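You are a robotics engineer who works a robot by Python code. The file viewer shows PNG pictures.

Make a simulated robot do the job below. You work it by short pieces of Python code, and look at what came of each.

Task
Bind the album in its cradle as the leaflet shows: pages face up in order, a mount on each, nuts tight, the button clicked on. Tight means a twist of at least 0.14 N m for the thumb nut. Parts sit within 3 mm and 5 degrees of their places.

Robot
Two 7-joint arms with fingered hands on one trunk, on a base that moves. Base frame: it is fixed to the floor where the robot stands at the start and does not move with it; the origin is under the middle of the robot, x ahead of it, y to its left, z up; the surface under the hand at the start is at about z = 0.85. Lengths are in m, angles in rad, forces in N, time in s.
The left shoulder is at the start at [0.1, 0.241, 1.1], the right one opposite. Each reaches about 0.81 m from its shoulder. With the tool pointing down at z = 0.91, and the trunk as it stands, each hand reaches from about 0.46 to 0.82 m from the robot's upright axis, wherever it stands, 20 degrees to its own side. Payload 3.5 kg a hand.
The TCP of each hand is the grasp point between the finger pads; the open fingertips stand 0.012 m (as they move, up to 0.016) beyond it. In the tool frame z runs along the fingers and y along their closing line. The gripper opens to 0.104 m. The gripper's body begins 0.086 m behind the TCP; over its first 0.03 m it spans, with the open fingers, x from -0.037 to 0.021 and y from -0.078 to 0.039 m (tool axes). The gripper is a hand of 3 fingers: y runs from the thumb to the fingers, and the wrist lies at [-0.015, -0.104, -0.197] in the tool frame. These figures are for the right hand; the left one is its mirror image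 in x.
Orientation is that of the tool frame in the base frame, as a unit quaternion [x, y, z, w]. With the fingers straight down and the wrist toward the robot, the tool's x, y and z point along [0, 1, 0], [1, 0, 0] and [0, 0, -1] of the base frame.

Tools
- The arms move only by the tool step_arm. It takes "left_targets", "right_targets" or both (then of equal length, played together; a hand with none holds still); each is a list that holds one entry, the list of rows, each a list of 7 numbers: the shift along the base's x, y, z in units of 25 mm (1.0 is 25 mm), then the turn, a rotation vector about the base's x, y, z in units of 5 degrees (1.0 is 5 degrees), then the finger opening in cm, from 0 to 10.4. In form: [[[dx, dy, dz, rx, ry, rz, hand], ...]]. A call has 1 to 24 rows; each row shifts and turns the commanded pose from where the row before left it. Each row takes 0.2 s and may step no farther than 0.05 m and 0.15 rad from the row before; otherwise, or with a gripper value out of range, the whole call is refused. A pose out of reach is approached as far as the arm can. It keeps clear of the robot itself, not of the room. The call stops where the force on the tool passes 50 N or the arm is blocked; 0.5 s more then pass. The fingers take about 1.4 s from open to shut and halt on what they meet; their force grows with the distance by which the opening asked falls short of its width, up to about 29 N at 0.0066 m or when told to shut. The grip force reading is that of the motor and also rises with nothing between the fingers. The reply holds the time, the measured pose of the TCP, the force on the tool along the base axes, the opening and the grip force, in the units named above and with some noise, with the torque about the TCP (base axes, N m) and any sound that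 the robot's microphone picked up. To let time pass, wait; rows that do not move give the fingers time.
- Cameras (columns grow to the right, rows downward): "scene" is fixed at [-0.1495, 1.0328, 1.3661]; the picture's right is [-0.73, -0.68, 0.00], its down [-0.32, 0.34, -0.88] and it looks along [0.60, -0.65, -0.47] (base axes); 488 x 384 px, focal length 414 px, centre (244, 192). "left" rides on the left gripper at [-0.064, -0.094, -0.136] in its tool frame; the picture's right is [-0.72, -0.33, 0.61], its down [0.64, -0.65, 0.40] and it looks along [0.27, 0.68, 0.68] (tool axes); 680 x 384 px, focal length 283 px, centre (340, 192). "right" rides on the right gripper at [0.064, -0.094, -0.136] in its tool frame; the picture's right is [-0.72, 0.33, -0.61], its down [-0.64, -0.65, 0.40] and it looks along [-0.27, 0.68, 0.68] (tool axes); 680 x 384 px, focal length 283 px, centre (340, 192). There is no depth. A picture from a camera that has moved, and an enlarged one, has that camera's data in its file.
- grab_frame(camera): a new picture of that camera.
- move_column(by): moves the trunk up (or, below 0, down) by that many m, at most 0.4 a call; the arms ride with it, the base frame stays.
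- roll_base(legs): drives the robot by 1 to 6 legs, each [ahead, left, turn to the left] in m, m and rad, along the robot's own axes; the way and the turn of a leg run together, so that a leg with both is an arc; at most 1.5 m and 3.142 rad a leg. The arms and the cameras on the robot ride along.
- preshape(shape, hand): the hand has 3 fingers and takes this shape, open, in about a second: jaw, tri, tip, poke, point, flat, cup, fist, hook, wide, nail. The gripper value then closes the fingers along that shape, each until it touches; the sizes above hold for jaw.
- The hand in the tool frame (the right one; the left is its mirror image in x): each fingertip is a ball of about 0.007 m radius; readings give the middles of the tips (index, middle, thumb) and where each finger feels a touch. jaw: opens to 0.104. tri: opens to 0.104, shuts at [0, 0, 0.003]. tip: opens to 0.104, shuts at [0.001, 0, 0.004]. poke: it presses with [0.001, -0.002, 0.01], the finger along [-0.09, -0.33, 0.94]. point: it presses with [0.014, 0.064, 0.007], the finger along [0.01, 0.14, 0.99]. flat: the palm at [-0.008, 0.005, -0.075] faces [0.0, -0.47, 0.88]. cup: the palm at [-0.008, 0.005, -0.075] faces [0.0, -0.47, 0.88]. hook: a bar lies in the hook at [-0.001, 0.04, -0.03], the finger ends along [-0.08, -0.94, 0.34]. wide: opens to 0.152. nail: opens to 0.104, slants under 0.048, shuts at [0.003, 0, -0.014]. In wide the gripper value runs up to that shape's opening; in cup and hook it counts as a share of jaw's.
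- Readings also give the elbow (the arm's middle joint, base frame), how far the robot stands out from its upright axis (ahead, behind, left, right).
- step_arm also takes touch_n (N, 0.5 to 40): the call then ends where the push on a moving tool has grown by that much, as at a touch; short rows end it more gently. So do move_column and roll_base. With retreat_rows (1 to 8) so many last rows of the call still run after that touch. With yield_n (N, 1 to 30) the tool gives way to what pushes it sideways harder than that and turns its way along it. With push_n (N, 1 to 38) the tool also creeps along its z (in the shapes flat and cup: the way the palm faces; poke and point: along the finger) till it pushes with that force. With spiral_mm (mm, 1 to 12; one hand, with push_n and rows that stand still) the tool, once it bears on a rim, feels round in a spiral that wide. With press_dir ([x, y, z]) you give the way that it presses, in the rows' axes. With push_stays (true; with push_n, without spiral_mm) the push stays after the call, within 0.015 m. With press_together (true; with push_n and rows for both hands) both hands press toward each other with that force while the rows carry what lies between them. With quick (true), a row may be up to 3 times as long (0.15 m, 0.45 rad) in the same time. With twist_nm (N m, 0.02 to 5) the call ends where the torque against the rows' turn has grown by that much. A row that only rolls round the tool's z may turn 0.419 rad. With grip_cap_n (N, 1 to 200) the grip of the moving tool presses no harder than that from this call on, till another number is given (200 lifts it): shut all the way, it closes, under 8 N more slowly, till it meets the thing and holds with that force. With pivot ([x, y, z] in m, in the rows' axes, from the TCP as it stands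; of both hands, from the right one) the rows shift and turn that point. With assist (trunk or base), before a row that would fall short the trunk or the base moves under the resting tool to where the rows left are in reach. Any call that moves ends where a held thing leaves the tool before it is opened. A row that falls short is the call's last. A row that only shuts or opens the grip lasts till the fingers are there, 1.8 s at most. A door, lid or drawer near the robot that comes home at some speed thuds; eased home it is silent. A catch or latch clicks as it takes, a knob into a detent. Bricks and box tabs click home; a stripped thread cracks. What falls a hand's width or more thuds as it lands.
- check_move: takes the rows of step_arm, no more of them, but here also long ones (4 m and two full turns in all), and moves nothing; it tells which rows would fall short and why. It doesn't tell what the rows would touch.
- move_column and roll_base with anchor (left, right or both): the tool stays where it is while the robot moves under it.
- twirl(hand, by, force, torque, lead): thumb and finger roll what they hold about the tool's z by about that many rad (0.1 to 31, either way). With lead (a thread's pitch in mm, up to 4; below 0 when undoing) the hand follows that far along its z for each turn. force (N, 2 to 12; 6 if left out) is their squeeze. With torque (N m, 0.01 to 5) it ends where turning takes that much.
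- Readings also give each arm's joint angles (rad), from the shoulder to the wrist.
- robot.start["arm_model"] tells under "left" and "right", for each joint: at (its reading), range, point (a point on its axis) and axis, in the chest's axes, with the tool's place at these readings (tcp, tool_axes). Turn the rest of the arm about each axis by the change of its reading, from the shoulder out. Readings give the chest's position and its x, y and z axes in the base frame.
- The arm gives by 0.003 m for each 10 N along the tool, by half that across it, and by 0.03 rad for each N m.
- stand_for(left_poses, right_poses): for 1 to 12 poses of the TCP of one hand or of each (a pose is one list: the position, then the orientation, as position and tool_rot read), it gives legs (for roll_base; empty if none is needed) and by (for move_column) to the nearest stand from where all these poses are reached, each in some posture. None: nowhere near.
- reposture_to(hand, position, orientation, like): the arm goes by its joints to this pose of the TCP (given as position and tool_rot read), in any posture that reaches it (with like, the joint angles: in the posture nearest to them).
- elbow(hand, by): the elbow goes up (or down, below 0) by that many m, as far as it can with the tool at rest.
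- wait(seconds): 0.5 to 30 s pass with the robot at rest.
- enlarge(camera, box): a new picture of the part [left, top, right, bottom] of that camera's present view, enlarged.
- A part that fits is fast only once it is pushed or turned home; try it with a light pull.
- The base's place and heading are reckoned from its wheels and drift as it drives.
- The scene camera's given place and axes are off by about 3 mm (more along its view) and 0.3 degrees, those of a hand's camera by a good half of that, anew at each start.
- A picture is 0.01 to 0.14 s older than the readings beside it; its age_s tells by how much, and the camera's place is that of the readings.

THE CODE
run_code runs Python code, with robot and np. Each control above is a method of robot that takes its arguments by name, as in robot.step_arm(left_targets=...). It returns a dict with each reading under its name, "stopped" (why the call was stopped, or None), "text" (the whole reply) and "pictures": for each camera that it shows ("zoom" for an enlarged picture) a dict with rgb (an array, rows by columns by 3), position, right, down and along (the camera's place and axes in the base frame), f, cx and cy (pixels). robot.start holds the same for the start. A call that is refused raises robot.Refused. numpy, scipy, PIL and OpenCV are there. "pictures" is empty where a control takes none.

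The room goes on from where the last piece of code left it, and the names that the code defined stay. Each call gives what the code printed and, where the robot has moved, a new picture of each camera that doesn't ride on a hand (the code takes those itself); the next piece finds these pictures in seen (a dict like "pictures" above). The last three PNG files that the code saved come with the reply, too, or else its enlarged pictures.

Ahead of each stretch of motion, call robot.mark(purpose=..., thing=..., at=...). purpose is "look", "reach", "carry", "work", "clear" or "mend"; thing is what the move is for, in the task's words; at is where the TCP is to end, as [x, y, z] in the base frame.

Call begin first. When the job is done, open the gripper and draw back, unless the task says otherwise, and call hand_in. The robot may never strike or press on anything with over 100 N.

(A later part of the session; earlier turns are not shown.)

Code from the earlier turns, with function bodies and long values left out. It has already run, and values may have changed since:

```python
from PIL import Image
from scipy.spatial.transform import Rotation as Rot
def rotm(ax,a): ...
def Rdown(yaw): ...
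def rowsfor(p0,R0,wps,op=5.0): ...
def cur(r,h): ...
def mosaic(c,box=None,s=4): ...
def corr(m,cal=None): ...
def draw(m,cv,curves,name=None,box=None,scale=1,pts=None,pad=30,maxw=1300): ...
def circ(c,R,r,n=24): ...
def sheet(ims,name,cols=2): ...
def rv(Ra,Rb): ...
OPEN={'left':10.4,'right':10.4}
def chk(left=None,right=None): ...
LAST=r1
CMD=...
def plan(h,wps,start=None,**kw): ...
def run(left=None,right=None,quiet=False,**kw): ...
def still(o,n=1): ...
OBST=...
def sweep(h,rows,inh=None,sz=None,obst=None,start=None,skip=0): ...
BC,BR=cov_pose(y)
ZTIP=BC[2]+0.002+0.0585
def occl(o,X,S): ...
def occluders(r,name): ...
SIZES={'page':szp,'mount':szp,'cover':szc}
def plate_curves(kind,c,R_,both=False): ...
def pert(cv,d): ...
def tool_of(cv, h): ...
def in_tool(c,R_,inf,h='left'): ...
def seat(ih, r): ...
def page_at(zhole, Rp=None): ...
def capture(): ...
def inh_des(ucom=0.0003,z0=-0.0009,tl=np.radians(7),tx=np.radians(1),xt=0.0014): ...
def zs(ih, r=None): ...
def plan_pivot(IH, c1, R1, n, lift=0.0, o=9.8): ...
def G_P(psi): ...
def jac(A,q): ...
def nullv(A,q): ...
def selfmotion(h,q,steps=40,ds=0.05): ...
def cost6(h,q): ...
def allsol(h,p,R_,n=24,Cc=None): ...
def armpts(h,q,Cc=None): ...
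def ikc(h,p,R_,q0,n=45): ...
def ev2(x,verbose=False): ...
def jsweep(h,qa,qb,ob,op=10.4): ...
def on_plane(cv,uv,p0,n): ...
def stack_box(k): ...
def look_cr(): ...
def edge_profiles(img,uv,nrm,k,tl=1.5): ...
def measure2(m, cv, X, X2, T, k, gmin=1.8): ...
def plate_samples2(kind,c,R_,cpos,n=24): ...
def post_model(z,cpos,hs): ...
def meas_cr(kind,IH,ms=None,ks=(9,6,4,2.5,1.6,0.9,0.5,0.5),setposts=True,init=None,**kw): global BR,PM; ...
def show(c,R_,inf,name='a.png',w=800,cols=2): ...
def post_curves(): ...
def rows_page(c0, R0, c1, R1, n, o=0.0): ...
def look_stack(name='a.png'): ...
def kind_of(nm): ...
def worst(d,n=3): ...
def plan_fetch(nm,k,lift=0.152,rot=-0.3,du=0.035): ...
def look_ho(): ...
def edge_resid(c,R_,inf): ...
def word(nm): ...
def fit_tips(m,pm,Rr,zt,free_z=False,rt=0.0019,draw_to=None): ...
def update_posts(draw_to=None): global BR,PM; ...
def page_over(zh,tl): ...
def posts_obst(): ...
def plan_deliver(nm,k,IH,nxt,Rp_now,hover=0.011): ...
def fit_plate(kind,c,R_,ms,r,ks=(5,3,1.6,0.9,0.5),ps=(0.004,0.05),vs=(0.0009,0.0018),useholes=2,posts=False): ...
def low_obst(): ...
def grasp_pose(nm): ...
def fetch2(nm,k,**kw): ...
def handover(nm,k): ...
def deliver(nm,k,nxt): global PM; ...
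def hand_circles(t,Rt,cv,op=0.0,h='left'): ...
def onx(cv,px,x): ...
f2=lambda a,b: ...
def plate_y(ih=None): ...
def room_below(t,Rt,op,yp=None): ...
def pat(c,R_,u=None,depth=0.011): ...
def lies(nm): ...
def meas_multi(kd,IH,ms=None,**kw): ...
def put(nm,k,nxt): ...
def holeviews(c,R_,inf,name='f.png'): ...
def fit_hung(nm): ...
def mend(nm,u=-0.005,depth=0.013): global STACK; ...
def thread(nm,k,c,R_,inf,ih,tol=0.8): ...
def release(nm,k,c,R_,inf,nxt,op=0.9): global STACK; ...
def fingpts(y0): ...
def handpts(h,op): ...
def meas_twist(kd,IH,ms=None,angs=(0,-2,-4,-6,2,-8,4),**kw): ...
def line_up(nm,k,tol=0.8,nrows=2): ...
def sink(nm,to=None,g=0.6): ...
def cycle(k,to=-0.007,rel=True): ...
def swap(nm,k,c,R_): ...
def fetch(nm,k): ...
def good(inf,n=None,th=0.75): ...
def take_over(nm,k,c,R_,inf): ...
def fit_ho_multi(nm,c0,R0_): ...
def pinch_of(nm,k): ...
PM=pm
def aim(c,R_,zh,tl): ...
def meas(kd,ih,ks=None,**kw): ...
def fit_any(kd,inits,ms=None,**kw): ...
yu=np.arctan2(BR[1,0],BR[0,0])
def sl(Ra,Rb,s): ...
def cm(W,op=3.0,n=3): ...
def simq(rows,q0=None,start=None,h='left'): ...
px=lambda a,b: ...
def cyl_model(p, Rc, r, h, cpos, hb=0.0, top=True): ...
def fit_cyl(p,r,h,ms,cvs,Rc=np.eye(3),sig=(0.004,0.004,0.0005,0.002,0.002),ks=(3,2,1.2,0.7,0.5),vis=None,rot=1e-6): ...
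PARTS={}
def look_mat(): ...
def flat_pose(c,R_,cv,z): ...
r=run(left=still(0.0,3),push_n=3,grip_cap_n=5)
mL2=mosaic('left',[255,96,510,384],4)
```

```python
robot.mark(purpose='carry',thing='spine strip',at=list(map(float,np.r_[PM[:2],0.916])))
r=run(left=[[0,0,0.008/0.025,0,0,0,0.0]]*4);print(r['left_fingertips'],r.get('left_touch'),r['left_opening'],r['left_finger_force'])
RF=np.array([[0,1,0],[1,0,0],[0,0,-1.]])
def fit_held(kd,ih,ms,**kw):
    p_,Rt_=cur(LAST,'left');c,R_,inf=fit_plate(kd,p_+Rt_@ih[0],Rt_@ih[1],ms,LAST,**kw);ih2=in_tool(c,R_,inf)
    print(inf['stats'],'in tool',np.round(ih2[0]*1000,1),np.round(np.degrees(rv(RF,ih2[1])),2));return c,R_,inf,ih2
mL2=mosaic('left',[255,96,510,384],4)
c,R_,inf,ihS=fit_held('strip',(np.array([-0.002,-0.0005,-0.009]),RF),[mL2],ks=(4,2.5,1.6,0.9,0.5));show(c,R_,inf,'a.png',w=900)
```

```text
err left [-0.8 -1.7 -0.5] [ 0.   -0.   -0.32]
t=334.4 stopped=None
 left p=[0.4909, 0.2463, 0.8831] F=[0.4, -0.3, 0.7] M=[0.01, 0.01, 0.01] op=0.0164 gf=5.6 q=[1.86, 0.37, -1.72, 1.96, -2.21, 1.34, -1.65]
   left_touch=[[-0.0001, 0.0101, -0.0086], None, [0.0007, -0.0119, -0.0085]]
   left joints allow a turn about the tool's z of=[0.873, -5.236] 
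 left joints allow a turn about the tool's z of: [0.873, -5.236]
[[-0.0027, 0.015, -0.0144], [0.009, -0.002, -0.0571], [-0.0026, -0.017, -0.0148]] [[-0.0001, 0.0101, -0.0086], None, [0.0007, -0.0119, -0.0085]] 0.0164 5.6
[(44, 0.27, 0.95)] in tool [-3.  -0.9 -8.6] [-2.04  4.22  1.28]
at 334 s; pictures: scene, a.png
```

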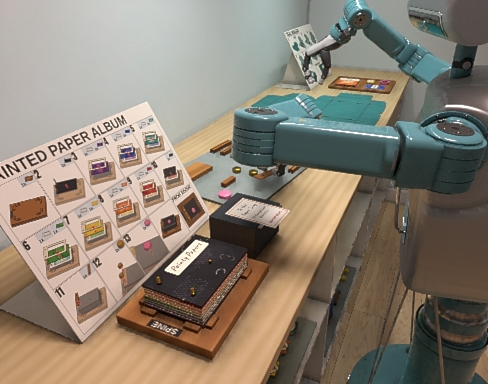

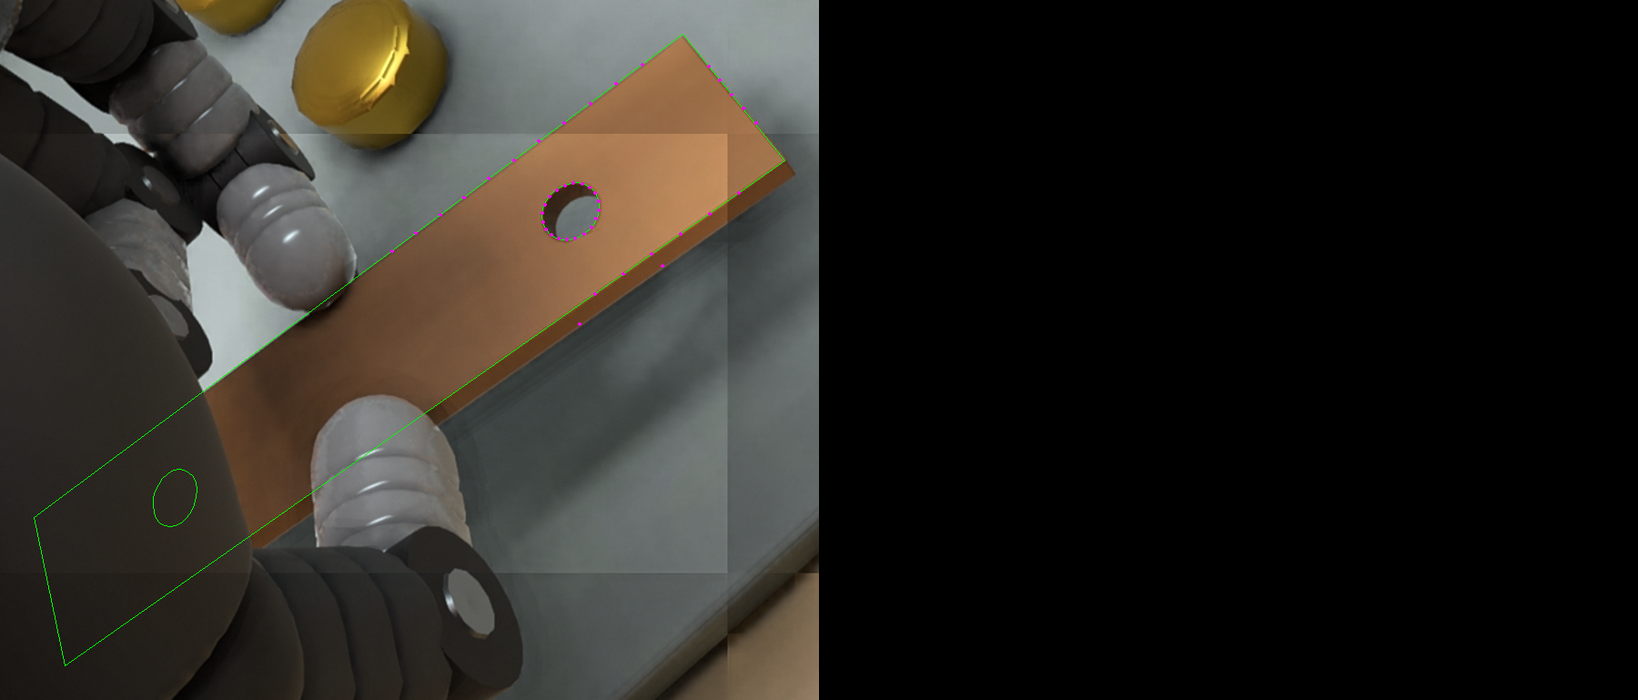

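```python
update_posts();RSP=rotm([0,0,1],np.pi)@BR   # strip frame on the album: its u against the album's u
def strip_at(z): return np.r_[PM[:2],z],RSP
cT,RT=strip_at(ZTIP+0.014);Rh=RT@ihS[1].T;ph=cT-Rh@ihS[0];print(np.round(ph,4),np.degrees(rv(Rdown(yu+np.pi),Rh)))
p0,R0=CMD['left'];OPEN['left']=0.0
rows=plan('left',[(np.array([0.47,0.30,0.99]),Rdown(np.radians(12)),(0.5,0.35)),(np.array([0.34,0.58,1.02]),Rdown(np.radians(70)),(0.4,0.5)),(ph+[0,0,0.025],Rh,(0.25,0.5)),(ph,Rh)],v=[0.035,0.042,0.03,0.015])+still(0.0)
ALB=stack_box(15);OB2={**OBST,**posts_obst(),'album':ALB}
ck=chk(left=rows);print(ck,worst(sweep('left',rows,ihS,SIZES['strip'],obst={k:v for k,v in OB2.items() if k!='table'}),5))
S=simq(rows)
for q,e in S[::5]+S[-1:]: print('   ',np.round(q,2),round(float(e),3),np.round(armpts('left',q)[3],2))
```

```text
posts vs first place [ 0.04 -0.18  0.  ] -0.1 step [ 0.4  -0.01 -0.24] 0.15 [0.11 0.09]
[0.2807 0.733  0.9402] [-0.6534 -4.6419  1.2683]
(21, 'every row is in reach') [('album', (0.007, 19)), ('post-1', (0.01, 20)), ('post1', (0.012, 19)), ('cradle', (0.056, 19)), ('box', (0.065, 6))]
    [ 1.98  0.38 -1.79  1.98 -2.13  1.3  -1.59] 0.0 [0.29 0.52 1.15]
    [ 2.26  0.71 -1.74  2.19 -1.84  1.57 -1.43] 0.0 [0.21 0.59 1.21]
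    [ 2.33  1.17 -1.77  2.26 -1.84  1.9  -1.28] 0.0 [0.09 0.66 1.17]
    [ 2.06  1.43 -1.59  2.07 -2.03  2.01 -1.19] 0.001 [0.02 0.67 1.12]
    [ 1.8   1.49 -1.45  1.98 -2.1   1.94 -1.11] 0.0 [0.01 0.67 1.11]
    [ 1.8   1.49 -1.45  1.98 -2.1   1.94 -1.11] 0.0 [0.01 0.67 1.11]
at 334 s; pictures: scene, 2194_zoom.png
```

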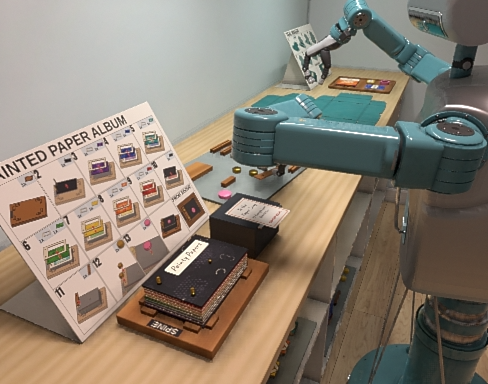

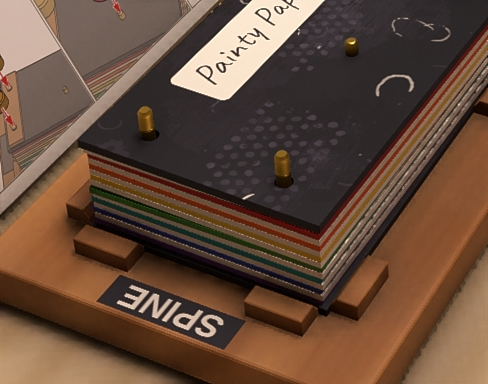

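```python
r=run(left=rows);print(r['left_fingertips'],r.get('left_touch'),r['left_finger_force'])
def look_al(): return [mosaic('left',[255,96,510,384],4),mosaic('scene',[122,240,244,336],4)]
ms=look_al();Image.fromarray(ms[0]['rgb']).crop((0,100,1100,1000)).save('a.png');Image.fromarray(ms[1]['rgb']).resize((976,768),Image.BICUBIC).save('b.png')
```

```text
err left [-1.5  1.6 -0.6] [ 0.1   0.14 -0.4 ]
t=338.9 stopped=None
 left p=[0.2792, 0.7346, 0.9396] F=[-0.3, -0.2, -0.7] M=[-0.03, -0.03, 0.0] op=0.0163 gf=5.5 q=[2.03, 1.5, -1.7, 1.98, -2.09, 1.9, -1.11]
   left_touch=[[0.0003, 0.0097, -0.008], None, [0.0007, -0.0116, -0.0071]]
   left joints allow a turn about the tool's z of=[1.571, -4.538] 
 left joints allow a turn about the tool's z of: [1.571, -4.538]
[[-0.0027, 0.015, -0.0144], [0.009, -0.002, -0.0571], [-0.0026, -0.017, -0.0148]] [[0.0003, 0.0097, -0.008], None, [0.0007, -0.0116, -0.0071]] 5.5
at 339 s; pictures: scene, a.png, b.png
```

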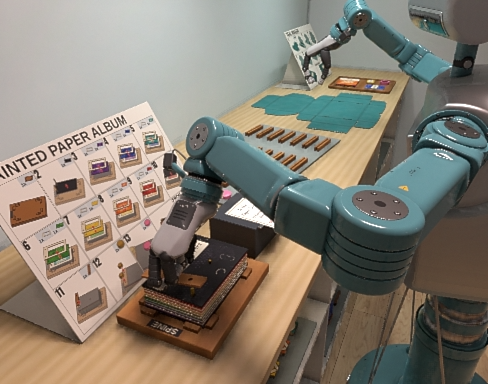

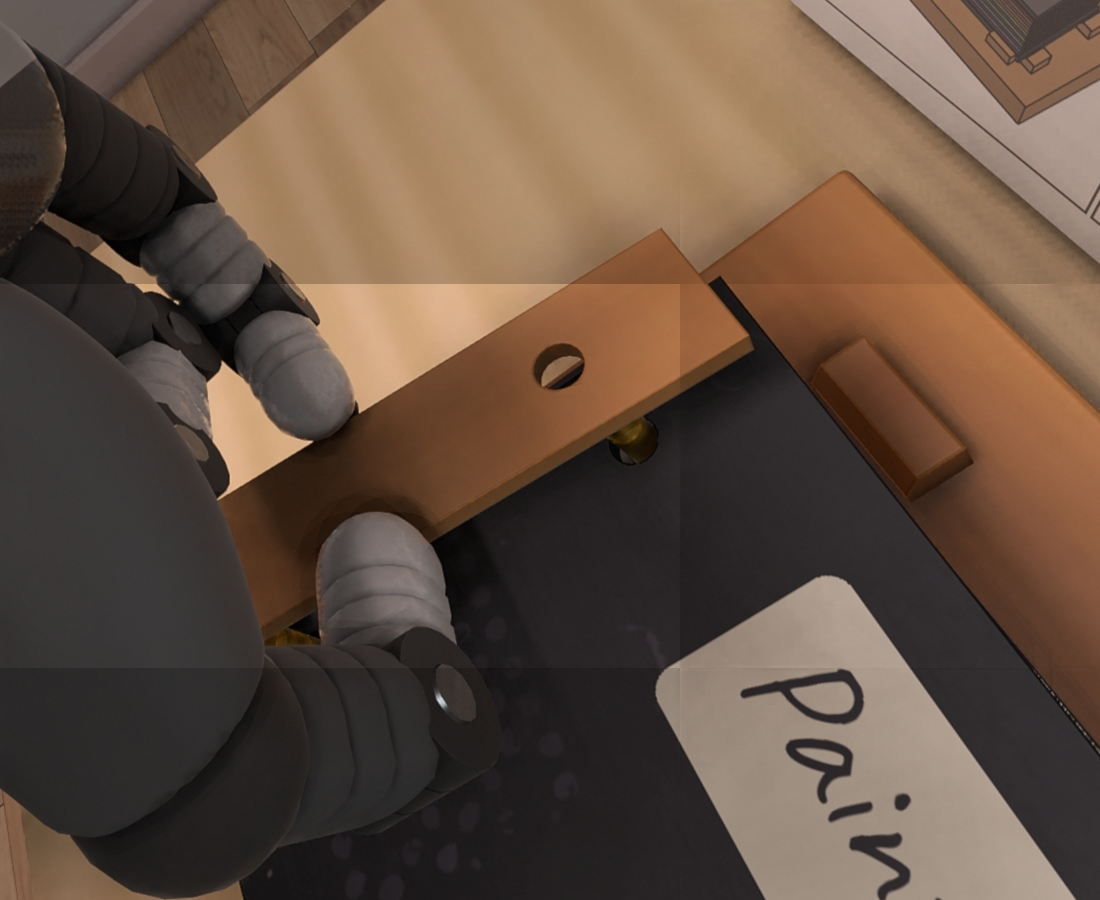

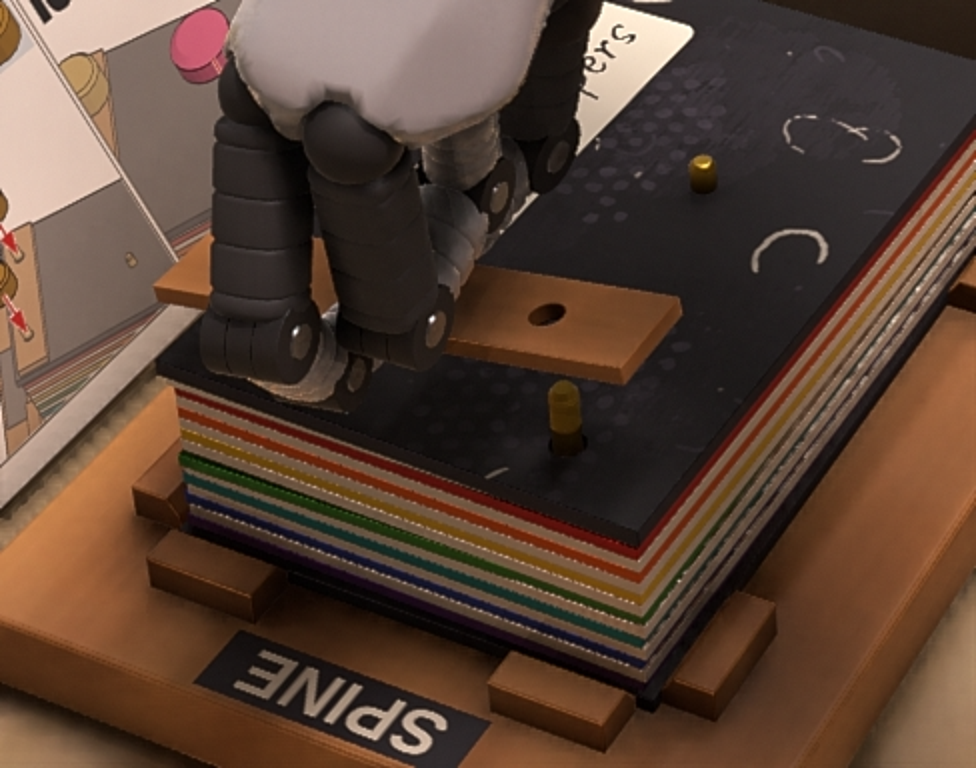

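```python
occ0=occluders
def occluders(r,name):
    if r['left_shape'] in('nail','tip'):
        p_,R_=cur(r,'left');f=np.array(r['left_fingertips']);S=[np.r_[p_+R_@x,0.0085] for x in f]
        for a,b,r1 in((f[0],f[0]+[0,0.022,-0.012],0.009),(f[0]+[0,0.022,-0.012],[-0.006,0.04,-0.05],0.011),([-0.006,0.04,-0.05],[-0.006,0.032,-0.08],0.013),(f[1],[0.011,0.03,-0.04],0.011),([0.011,0.03,-0.04],[0.011,0.034,-0.08],0.013),(f[2],f[2]+[0,-0.018,-0.012],0.009),(f[2]+[0,-0.018,-0.012],[0,-0.03,-0.055],0.012),([0,-0.03,-0.06],[0,-0.025,-0.09],0.021),([0,0.01,-0.09],[0,0,-0.12],0.03)):
            a,b=np.array(a),np.array(b);S+=[np.r_[p_+R_@(a+(b-a)*s),r1] for s in np.linspace(0,1,4)]
        return np.array(S)
    return occ0(r,name)
print(np.array(occ0(LAST,'left')).shape)
def hole_err_s(c,R_):
    H=np.array([c+R_@[0,-s*0.032,0] for s in(1,-1)]);Pp=np.array([PM+BR@[0,s*0.032,0] for s in(1,-1)]);e=(H-Pp)@BR;e[:,2]=H[:,2]-ZTIP
    return np.round(e*1000,2)
def fit_strip(ih,ms,angs=((0,0),(-4,0),(0,4),(-4,4),(-8,4),(-4,8),(-8,8)),**kw):
    p_,Rt_=cur(LAST,'left');best=None
    for ax,ay in angs:
        Q=Rot.from_rotvec(np.radians([ax,ay,0])).as_matrix()
        c,R_,inf=fit_plate('strip',p_+Rt_@ih[0],Rt_@Q@ih[1],ms,LAST,ks=(4,2.5,1.6,0.9,0.5,0.5),ps=(0.003,0.08),**kw);sc_=sum(s[0]*s[2] for s in inf['stats'][:2])
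        if best is None or sc_>best[0]: best=(sc_,c,R_,inf)
        if good(inf,th=0.93): best=(sc_,c,R_,inf);break
    _,c,R_,inf=best;ih2=in_tool(c,R_,inf);t,Rt=tool_of(inf['cvs'][0],'left')
    print(inf['stats'],'in tool',np.round(ih2[0]*1000,1),np.round(np.degrees(rv(RF,ih2[1])),2),'tool-cmd',np.round((t-CMD['left'][0])*1000,1),'\n holes',hole_err_s(c,R_).tolist(),'tilt',np.round(np.degrees(BR.T@rv(RSP,R_)),2))
    inf['Dp']=inf.get('Dp') or None
    ims=[draw(m,cv,plate_curves('strip',c,R_)+post_curves(),pts=d[1],scale=3,maxw=750) for m,cv,d in zip(inf['ms'],inf['cvs'],inf['D'])];sheet(ims,'t.png')
    return c,R_,inf,ih2
c,R_,inf,ihS=fit_strip(ihS,ms)
```

```text
(95, 4)
[(39, 0.52, 0.9), (58, 0.83, 0.74)] in tool [-3.  -0.7 -7.8] [-1.56 11.93  1.44] tool-cmd [-0.4  1.4 -0.1] 
 holes [[-1.1, -0.16, 8.79], [-1.9, 0.43, 17.4]] tilt [-7.74 -0.44 -0.69]
at 339 s; pictures: t.png
```

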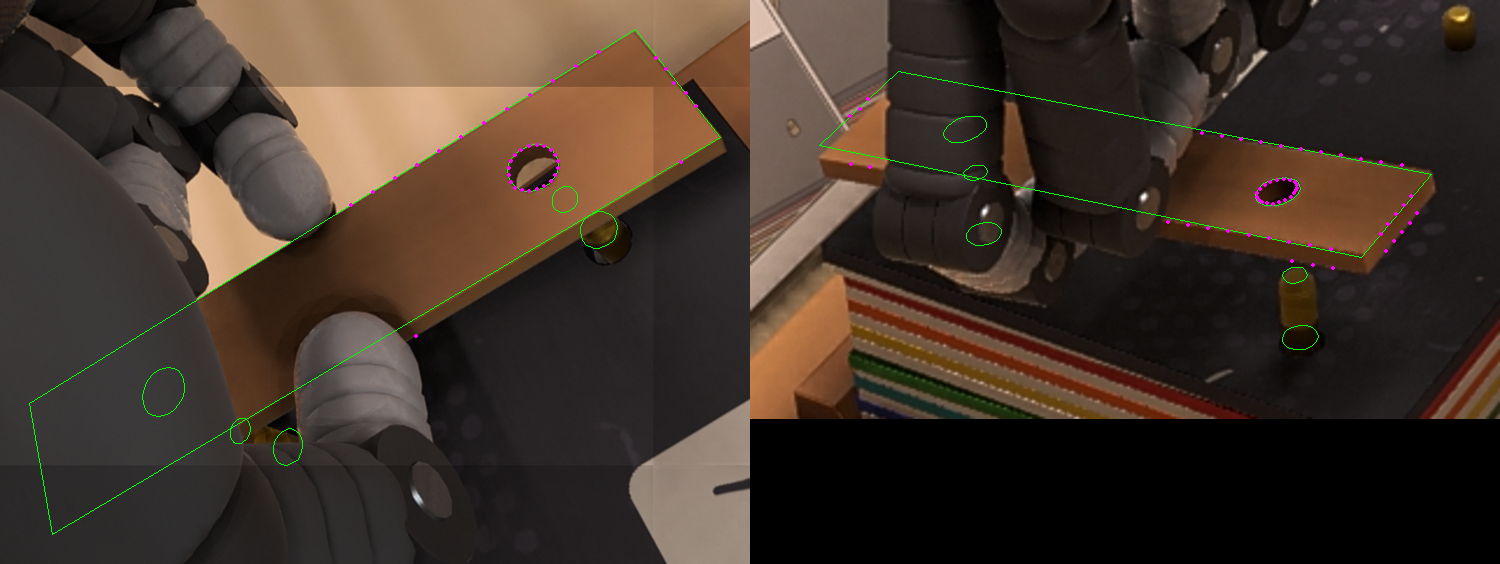

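```python
def rows_obj(c0,R0_,c1,R1,n,o=0.0):
    p0,Rt0=CMD['left'];W=[]
    for s in np.linspace(0,1,n+1)[1:]:
        Q=Rot.from_rotvec(rv(R0_,R1)*s).as_matrix();W.append((c0+(c1-c0)*s+Q@(p0-c0),Q@Rt0))
    return rowsfor(p0,Rt0,W,o)
c1,R1=strip_at(ZTIP+0.0052);R1=rotm(BR[:,0],np.radians(-0.5))@R1
rows=rows_obj(c,R_,c1,R1,2)+still(0.0);ck=chk(left=rows);print(ck,np.round(simq(rows)[-1][0],2))
if ck[1].startswith('every'):
    r=run(left=rows,quiet=True);print(r.get('left_touch'),r['left_finger_force'])
    c,R_,inf,ihS=fit_strip(ihS,look_al(),angs=((0,0),(0,2),(0,-2),(-3,2),(3,2)))
```

```text
(3, 'every row is in reach') [ 1.42  1.56 -1.11  2.08 -2.16  1.84 -1.  ]
[[0.0012, 0.0099, -0.0088], None, [0.0004, -0.011, -0.007]] 5.0
[(44, 0.39, 0.8), (62, 0.69, 0.68)] in tool [-3.2 -1.3 -8.3] [-2.11 13.39  0.49] tool-cmd [-2.6  1.7 -0.4] 
 holes [[-1.09, -1.92, 4.24], [0.0, -1.87, 6.54]] tilt [-2.06  0.1   0.98]
at 340 s; pictures: scene, t.png
```

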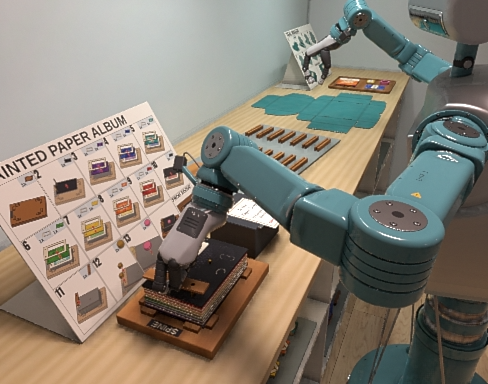

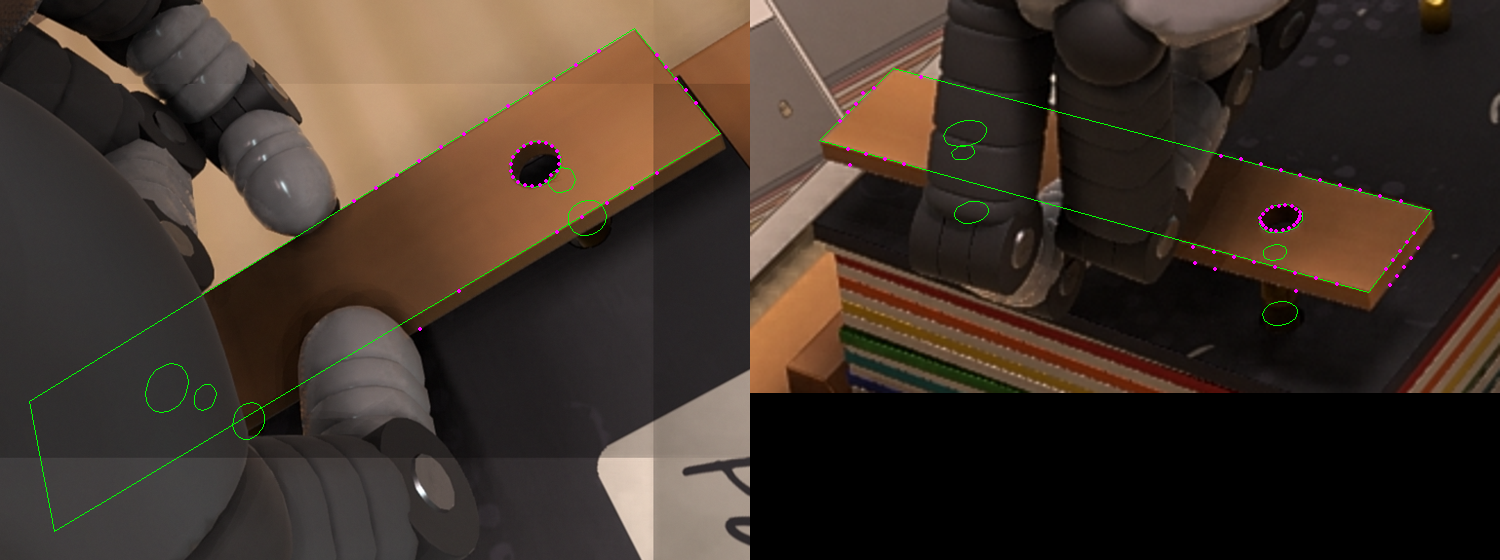

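```python
he=hole_err_s(c,R_);c1=c-BR@[0.9*he[:,0].mean()/1000,0.9*he[:,1].mean()/1000,0.0005];R1=rotm([0,0,1],np.radians(-0.6))@R_
rows=rows_obj(c,R_,c1,R1,1)+still(0.0)+[[0,0,-0.0035/0.025,0,0,0,0.0]]*5
r=run(left=rows,touch_n=3);print(r.get('left_touch'),r['left_finger_force'])
c,R_,inf,ihS=fit_strip(ihS,look_al(),angs=((0,0),(0,2),(0,-2),(0,-4),(0,5)),useholes=0)
```

```text
(cmd reset) left [-0.6417 -0.001   2.4078] [-0.3009  0.1839 -0.4113]
t=341.9 stopped=stopped in row 7 (left hand): the force on the tool changed by as much as was asked; the commanded pose now lies on the row's line, as far along as the tool got
 left p=[0.2831, 0.7319, 0.9165] F=[-0.8, -1.2, 0.0] M=[0.0, -0.03, -0.05] op=0.0163 gf=4.9 q=[1.96, 1.56, -1.73, 2.07, -2.18, 1.77, -0.98]
   left_touch=[[0.001, 0.0099, -0.0085], None, [0.0009, -0.0122, -0.0086]]
   left joints allow a turn about the tool's z of=[1.571, -4.538] 
 left joints allow a turn about the tool's z of: [1.571, -4.538]
stopped in row 7 (left hand): the force on the tool changed by as much as was asked; the commanded pose now lies on the row's line, as far along as the tool got
[[0.001, 0.0099, -0.0085], None, [0.0009, -0.0122, -0.0086]] 4.9
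[(39, 0.49, 0.74), (42, 0.75, 0.67)] in tool [-3.2 -2.  -9.6] [-1.72  9.35  2.04] tool-cmd [-0.5  2.7 -1.4] 
 holes [[0.75, 1.15, -8.76], [-0.29, 1.2, -11.0]] tilt [ 2.01 -0.05 -0.93]
at 342 s; pictures: scene, t.png
```

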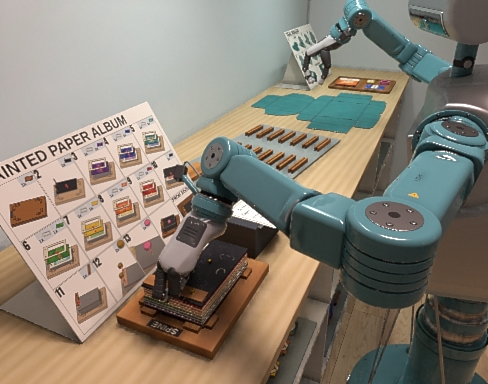

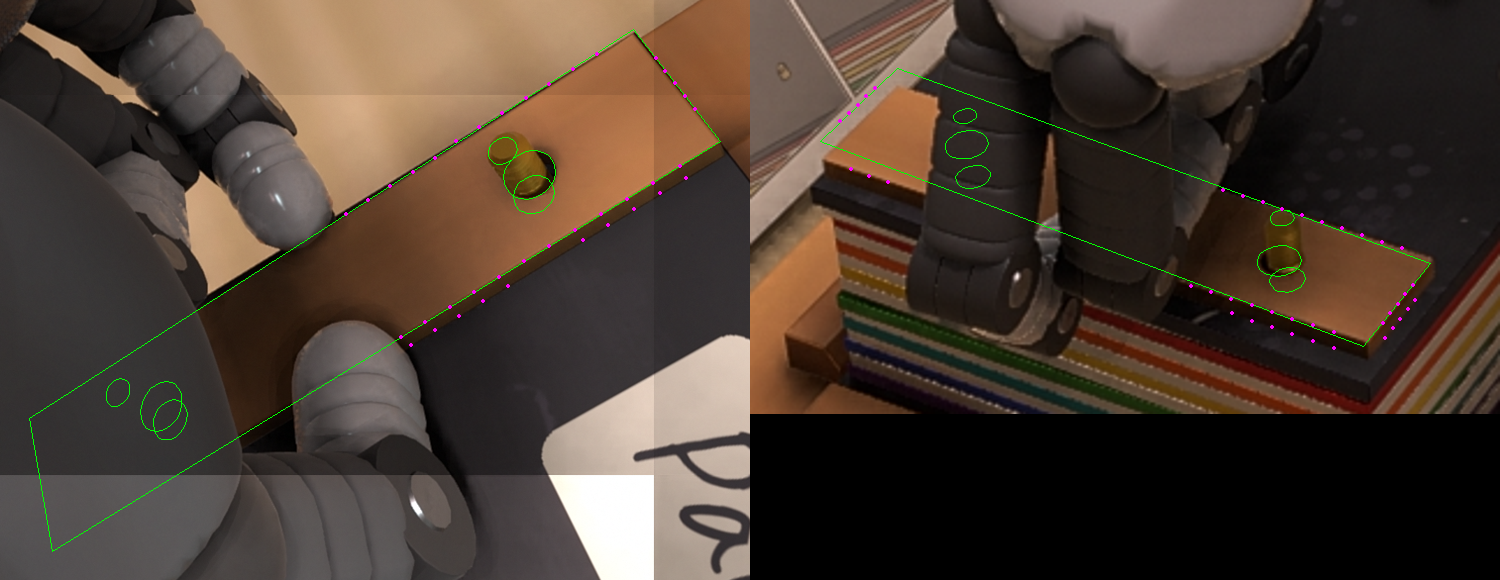

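```python
PINCH=np.array([-0.0015,-0.0003,-0.0144])   # middle between the nail tips, tool frame
yN=np.radians(55);Rn=Rdown(yN)
def over(p,R,z): q=np.r_[p[:2],0]-R@PINCH;q[2]=z;return q
p0,R0=CMD['left'];OPEN['left']=3.4
rows=still(3.4,2)
ph=over(PARTS['nut2']['p'],Rn,0.8524+0.024)
rows+=plan('left',[(p0+[0,0,0.03],R0,(0.3,0.25)),(np.array([0.36,0.55,1.0]),Rdown(np.radians(80)),(0.5,0.4)),(ph+[-0.02,0.05,0.085],Rn,(0.3,0.5)),(ph,Rn)],v=[0.02,0.042,0.045,0.025],op=3.6)+still(3.6)
ck=chk(left=rows);print(ck,worst(sweep('left',rows,obst={k:v for k,v in OBST.items() if k in('box','leaflet')}),5))
S=simq(rows)
for q,e in S[::5]+S[-1:]: print('   ',np.round(q,2),round(float(e),3),np.round(armpts('left',q)[3],2))
assert ck[1].startswith('every')
robot.mark(purpose='clear',thing='spine strip',at=list(map(float,p0+[0,0,0.03])))
r=run(left=rows[:4],quiet=True)
robot.mark(purpose='reach',thing='thumb nut',at=list(map(float,ph-[0,0,0.024])))
r=run(left=rows[4:]);print(r['left_fingertips'])
mL2=mosaic('left',[255,96,510,384],4);cv=corr(mL2)
draw(mL2,cv,[circ(PARTS[k]['p']+[0,0,z],np.eye(3),PARTS[k]['r']) for k in PARTS for z in(0,PARTS[k]['h'])],'a.png',box=[0,0,1100,1000],scale=1)
mA=mosaic('scene',[122,240,244,336],4);Image.fromarray(mA['rgb']).resize((976,768),Image.BICUBIC).save('b.png')
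```

```text
(23, 'every row is in reach') [('box', (0.043, 12)), ('leaflet', (0.076, 13))]
    [ 1.5   1.56 -1.25  2.08 -2.17  1.79 -0.99] 0.0 [-0.01  0.67  1.1 ]
    [ 2.02  1.42 -1.6   2.16 -2.05  1.97 -1.04] 0.0 [0.03 0.67 1.12]
    [ 2.39  0.78 -1.98  2.1  -1.69  1.81 -0.9 ] 0.0 [0.18 0.6  1.22]
    [ 2.25  0.18 -1.95  1.64 -1.67  1.63 -0.99] 0.0 [0.29 0.46 1.23]
    [ 2.02 -0.09 -1.93  1.32 -1.82  1.59 -1.03] 0.0 [0.33 0.39 1.16]
    [ 1.98 -0.11 -1.93  1.28 -1.84  1.59 -1.03] 0.0 [0.33 0.38 1.15]
  err left [ 0.5 -0.3 -1.6] [ 0.15 -0.29  0.09]
t=348.1 stopped=None
 left p=[0.557, 0.2355, 0.8748] F=[0.1, 0.7, -0.4] M=[0.03, 0.0, 0.0] op=0.0353 gf=0.0 q=[1.89, -0.09, -1.81, 1.28, -1.98, 1.68, -1.06]
   left joints allow a turn about the tool's z of=[1.745, -0.698] 
 left joints allow a turn about the tool's z of: [1.745, -0.698]
[[-0.0027, 0.0248, -0.013], [0.0094, -0.0033, -0.0476], [-0.0029, -0.0259, -0.0152]]
at 348 s; pictures: scene, a.png, b.png
```

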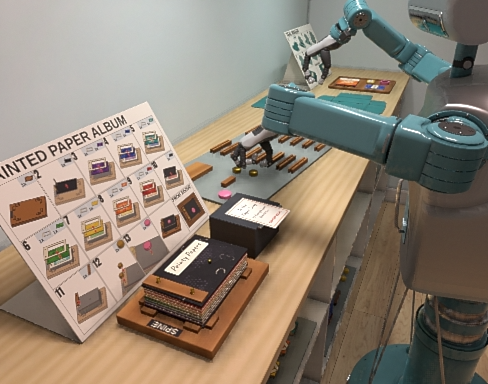

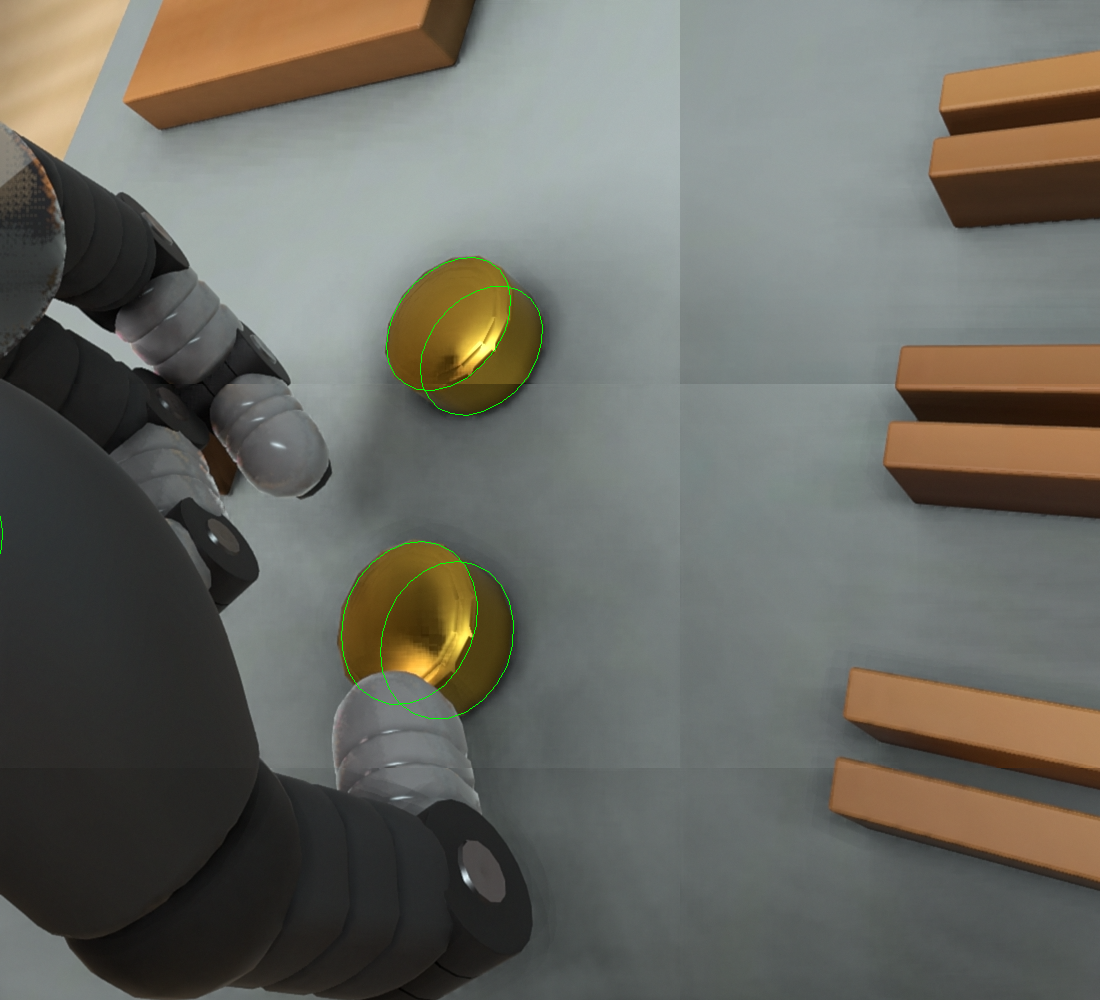

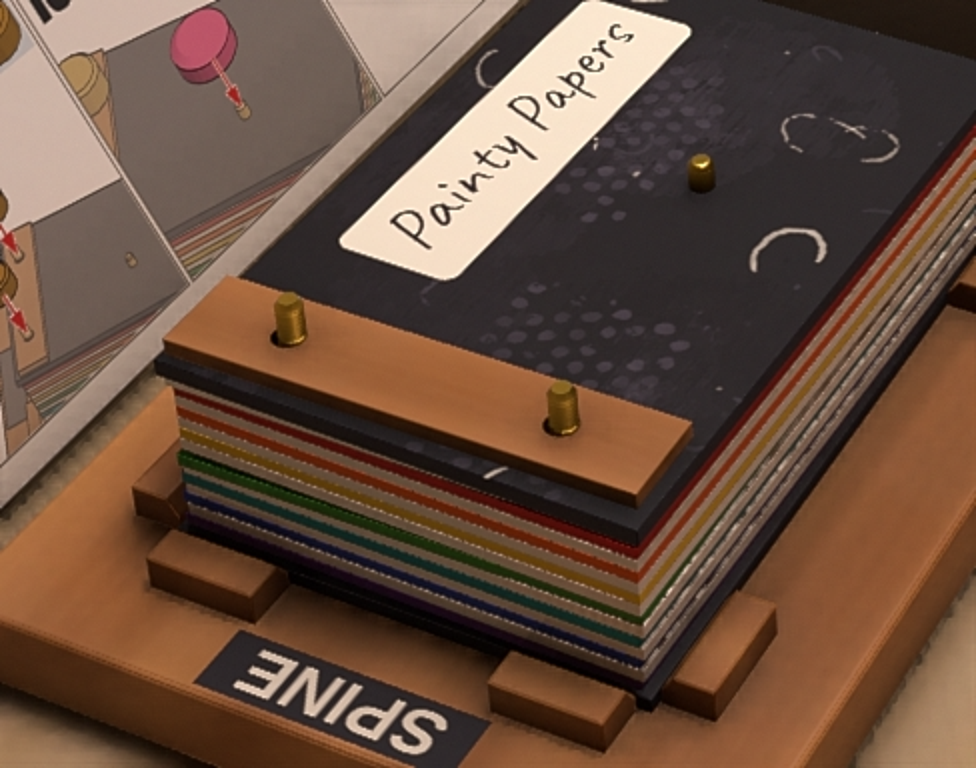

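```python
PINCH=np.array([-0.0027,-0.0005,-0.0144])
def visf(m,cv,X,lab): return ~occl(cv['position'],X,occluders(LAST,m['name']))
def part_in_tool(nm,m):
    cv=corr(m);P=PARTS[nm];f_=fit_cyl(P['p'],P['r'],P['h'],[m],[cv],sig=(0.004,0.004,0.0003,0.0002,0.0003),vis=visf);t,Rt=tool_of(cv,'left')
    print(nm,'moved',np.round((f_['p']-P['p'])*1000,1),f_['inl'],'in tool',np.round(Rt.T@(f_['p']-t)*1000,1));f_['ims'][0].save('a.png');return Rt.T@(f_['p']-t)
def pick_flat(nm,m,op,cap=5):
    e=part_in_tool(nm,m);p0,R0=CMD['left'];d=R0@np.r_[(e-PINCH)[:2],0];dz=cur(LAST,'left')[0][2]-0.8542
    rows=rowsfor(p0,R0,[(p0+d*s-[0,0,dz*z],R0) for s,z in((0.7,0.35),(1,0.7),(1,0.92),(1,1))],op)
    r=run(left=rows,quiet=True);assert not r['stopped']
    r=run(left=still(op,3),push_n=3,quiet=True);print('standing',r['left_position'],r.get('left_touch'),r.get('left_mean force'))
    if not r.get('left_touch'):
        r=run(left=still(op,3),push_n=3,quiet=True);print('standing',r['left_position'],r.get('left_touch'),r.get('left_mean force'))
    r=run(left=still(0.0,4),push_n=3,grip_cap_n=cap,quiet=True);print(r['left_position'],r['left_fingertips'],r.get('left_touch'),r['left_opening'],r['left_finger_force'])
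    return r
r=pick_flat('nut2',mL2,3.6,cap=7)
mL2=mosaic('left',[255,96,510,384],4);Image.fromarray(mL2['rgb']).crop((0,200,800,1000)).save('b.png');part_in_tool('nut2',mL2)
```

```text
nut2 moved [-0.2  0.5  0. ] (29, 0.69) in tool [ 0.4 -0.3 15.6]
  (cmd reset) left [ 0.8002 -0.0489 -4.1   ] [ 0.1152 -0.3966 -0.0224]
standing [0.5549, 0.2377, 0.8517] [[-0.0051, 0.0205, -0.0065], None, [-0.0007, -0.0259, -0.0072]] [0.49, 0.15, 1.77]
  (cmd reset) left [ 0.1  0.4 -0.4] [0. 0. 0.]
[0.555, 0.2381, 0.8513] [[-0.0031, 0.0155, -0.0139], [0.0094, -0.0041, -0.0498], [-0.0024, -0.0187, -0.0156]] [[-0.0025, 0.0118, -0.0129], None, [-0.0023, -0.0138, -0.0149]] 0.021 7.2
nut2 moved [-0.1  0.2  0. ] (18, 0.61) in tool [-3.6 -0.6 -8.4]
at 352 s; pictures: scene, b.png, a.png
```

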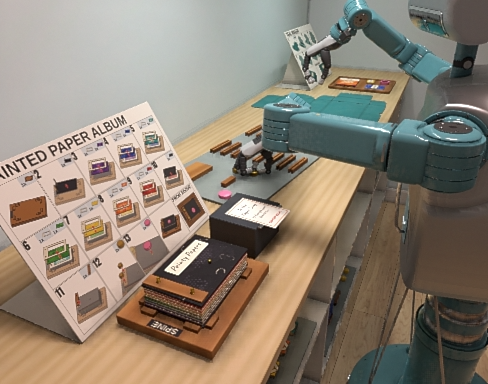

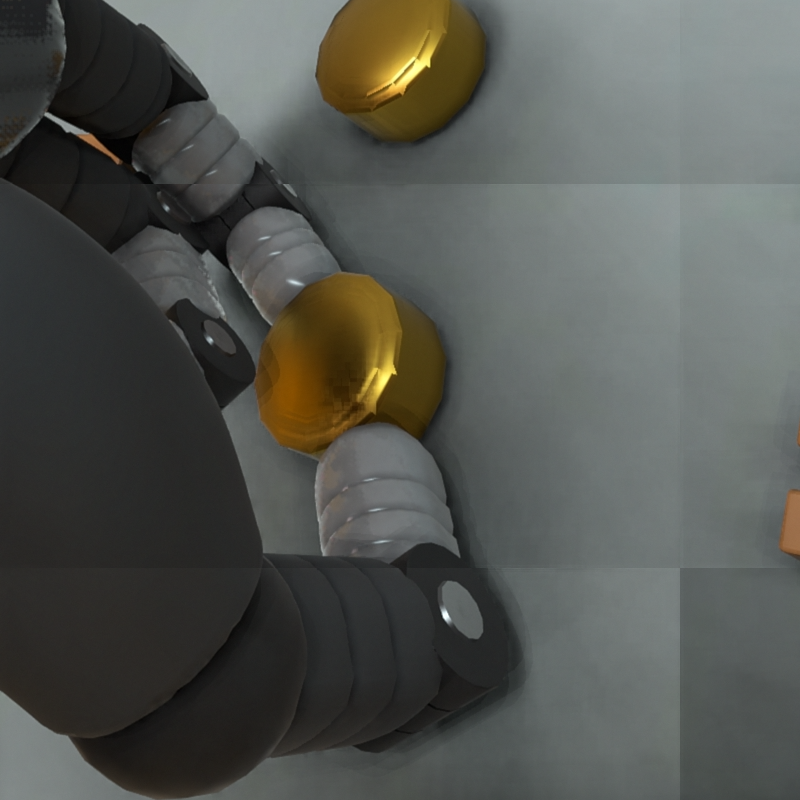

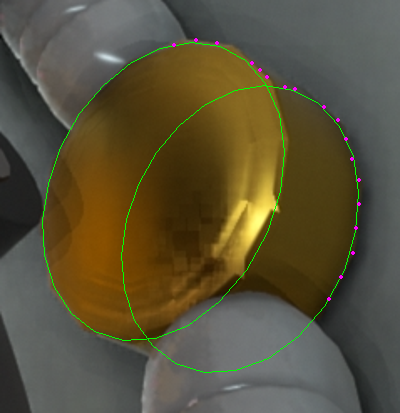

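```python
update_posts();NB=np.array([-0.003,-0.0008,-0.008]);yP=np.radians(70);Rq=Rdown(yP)
def post(s): return np.r_[(PM+BR@[0,s*0.032,0])[:2],ZTIP]
def carry_rows(ph,Rq,op=0.0):
    p0,R0=CMD['left'];OPEN['left']=op
    rows=[[0,0,0.008/0.025,0,0,0,op]]*2
    rows+=plan('left',[(p0+[-0.01,0.03,0.09],R0,(0.5,0.3)),(np.array([0.40,0.50,0.995]),sl(R0,Rq,0.7),(0.45,0.45)),(ph+[0.01,-0.02,0.035],Rq,(0.3,0.5)),(ph,Rq)],v=[0.03,0.045,0.04,0.015],start=(p0+[0,0,0.016],R0))+still(op)
    ck=chk(left=rows);print(ck,worst(sweep('left',rows,obst={k:v for k,v in OBST.items() if k in('box','leaflet')}),5));assert ck[1].startswith('every');return rows
ph=post(1)+[0,0,0.007]-Rq@NB;rows=carry_rows(ph,Rq)
robot.mark(purpose='carry',thing='thumb nut',at=list(map(float,ph-[0,0,0.009])))
r=run(left=rows);print(r['left_fingertips'])
ms=look_al();Image.fromarray(ms[0]['rgb']).crop((0,200,900,1000)).save('a.png');Image.fromarray(ms[1]['rgb']).resize((976,768),Image.BICUBIC).save('b.png')
```

```text
posts vs first place [0.17 0.05 0.  ] -0.2 step [ 0.12  0.23 -1.86] 0.19 [0.11 0.1 ]
(23, 'every row is in reach') [('box', (0.039, 9)), ('leaflet', (0.088, 8))]
  err left [-2.  -1.4 -0.1] [-0.11  0.02 -0.04]
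t=356.4 stopped=None
 left p=[0.3093, 0.7433, 0.934] F=[0.3, -0.3, -0.8] M=[0.02, 0.01, -0.03] op=0.0183 gf=6.8 q=[2.25, 1.58, -1.94, 1.98, -2.17, 1.52, -1.77]
   left_touch=[[-0.0021, 0.0117, -0.011], None, [-0.003, -0.0128, -0.0146]]
   left joints allow a turn about the tool's z of=[0.873, -2.443] 
 left joints allow a turn about the tool's z of: [0.873, -2.443]
[[-0.0031, 0.0155, -0.0139], [0.0085, -0.0031, -0.0583], [-0.0031, -0.0181, -0.0151]]
at 356 s; pictures: scene, a.png, b.png
```

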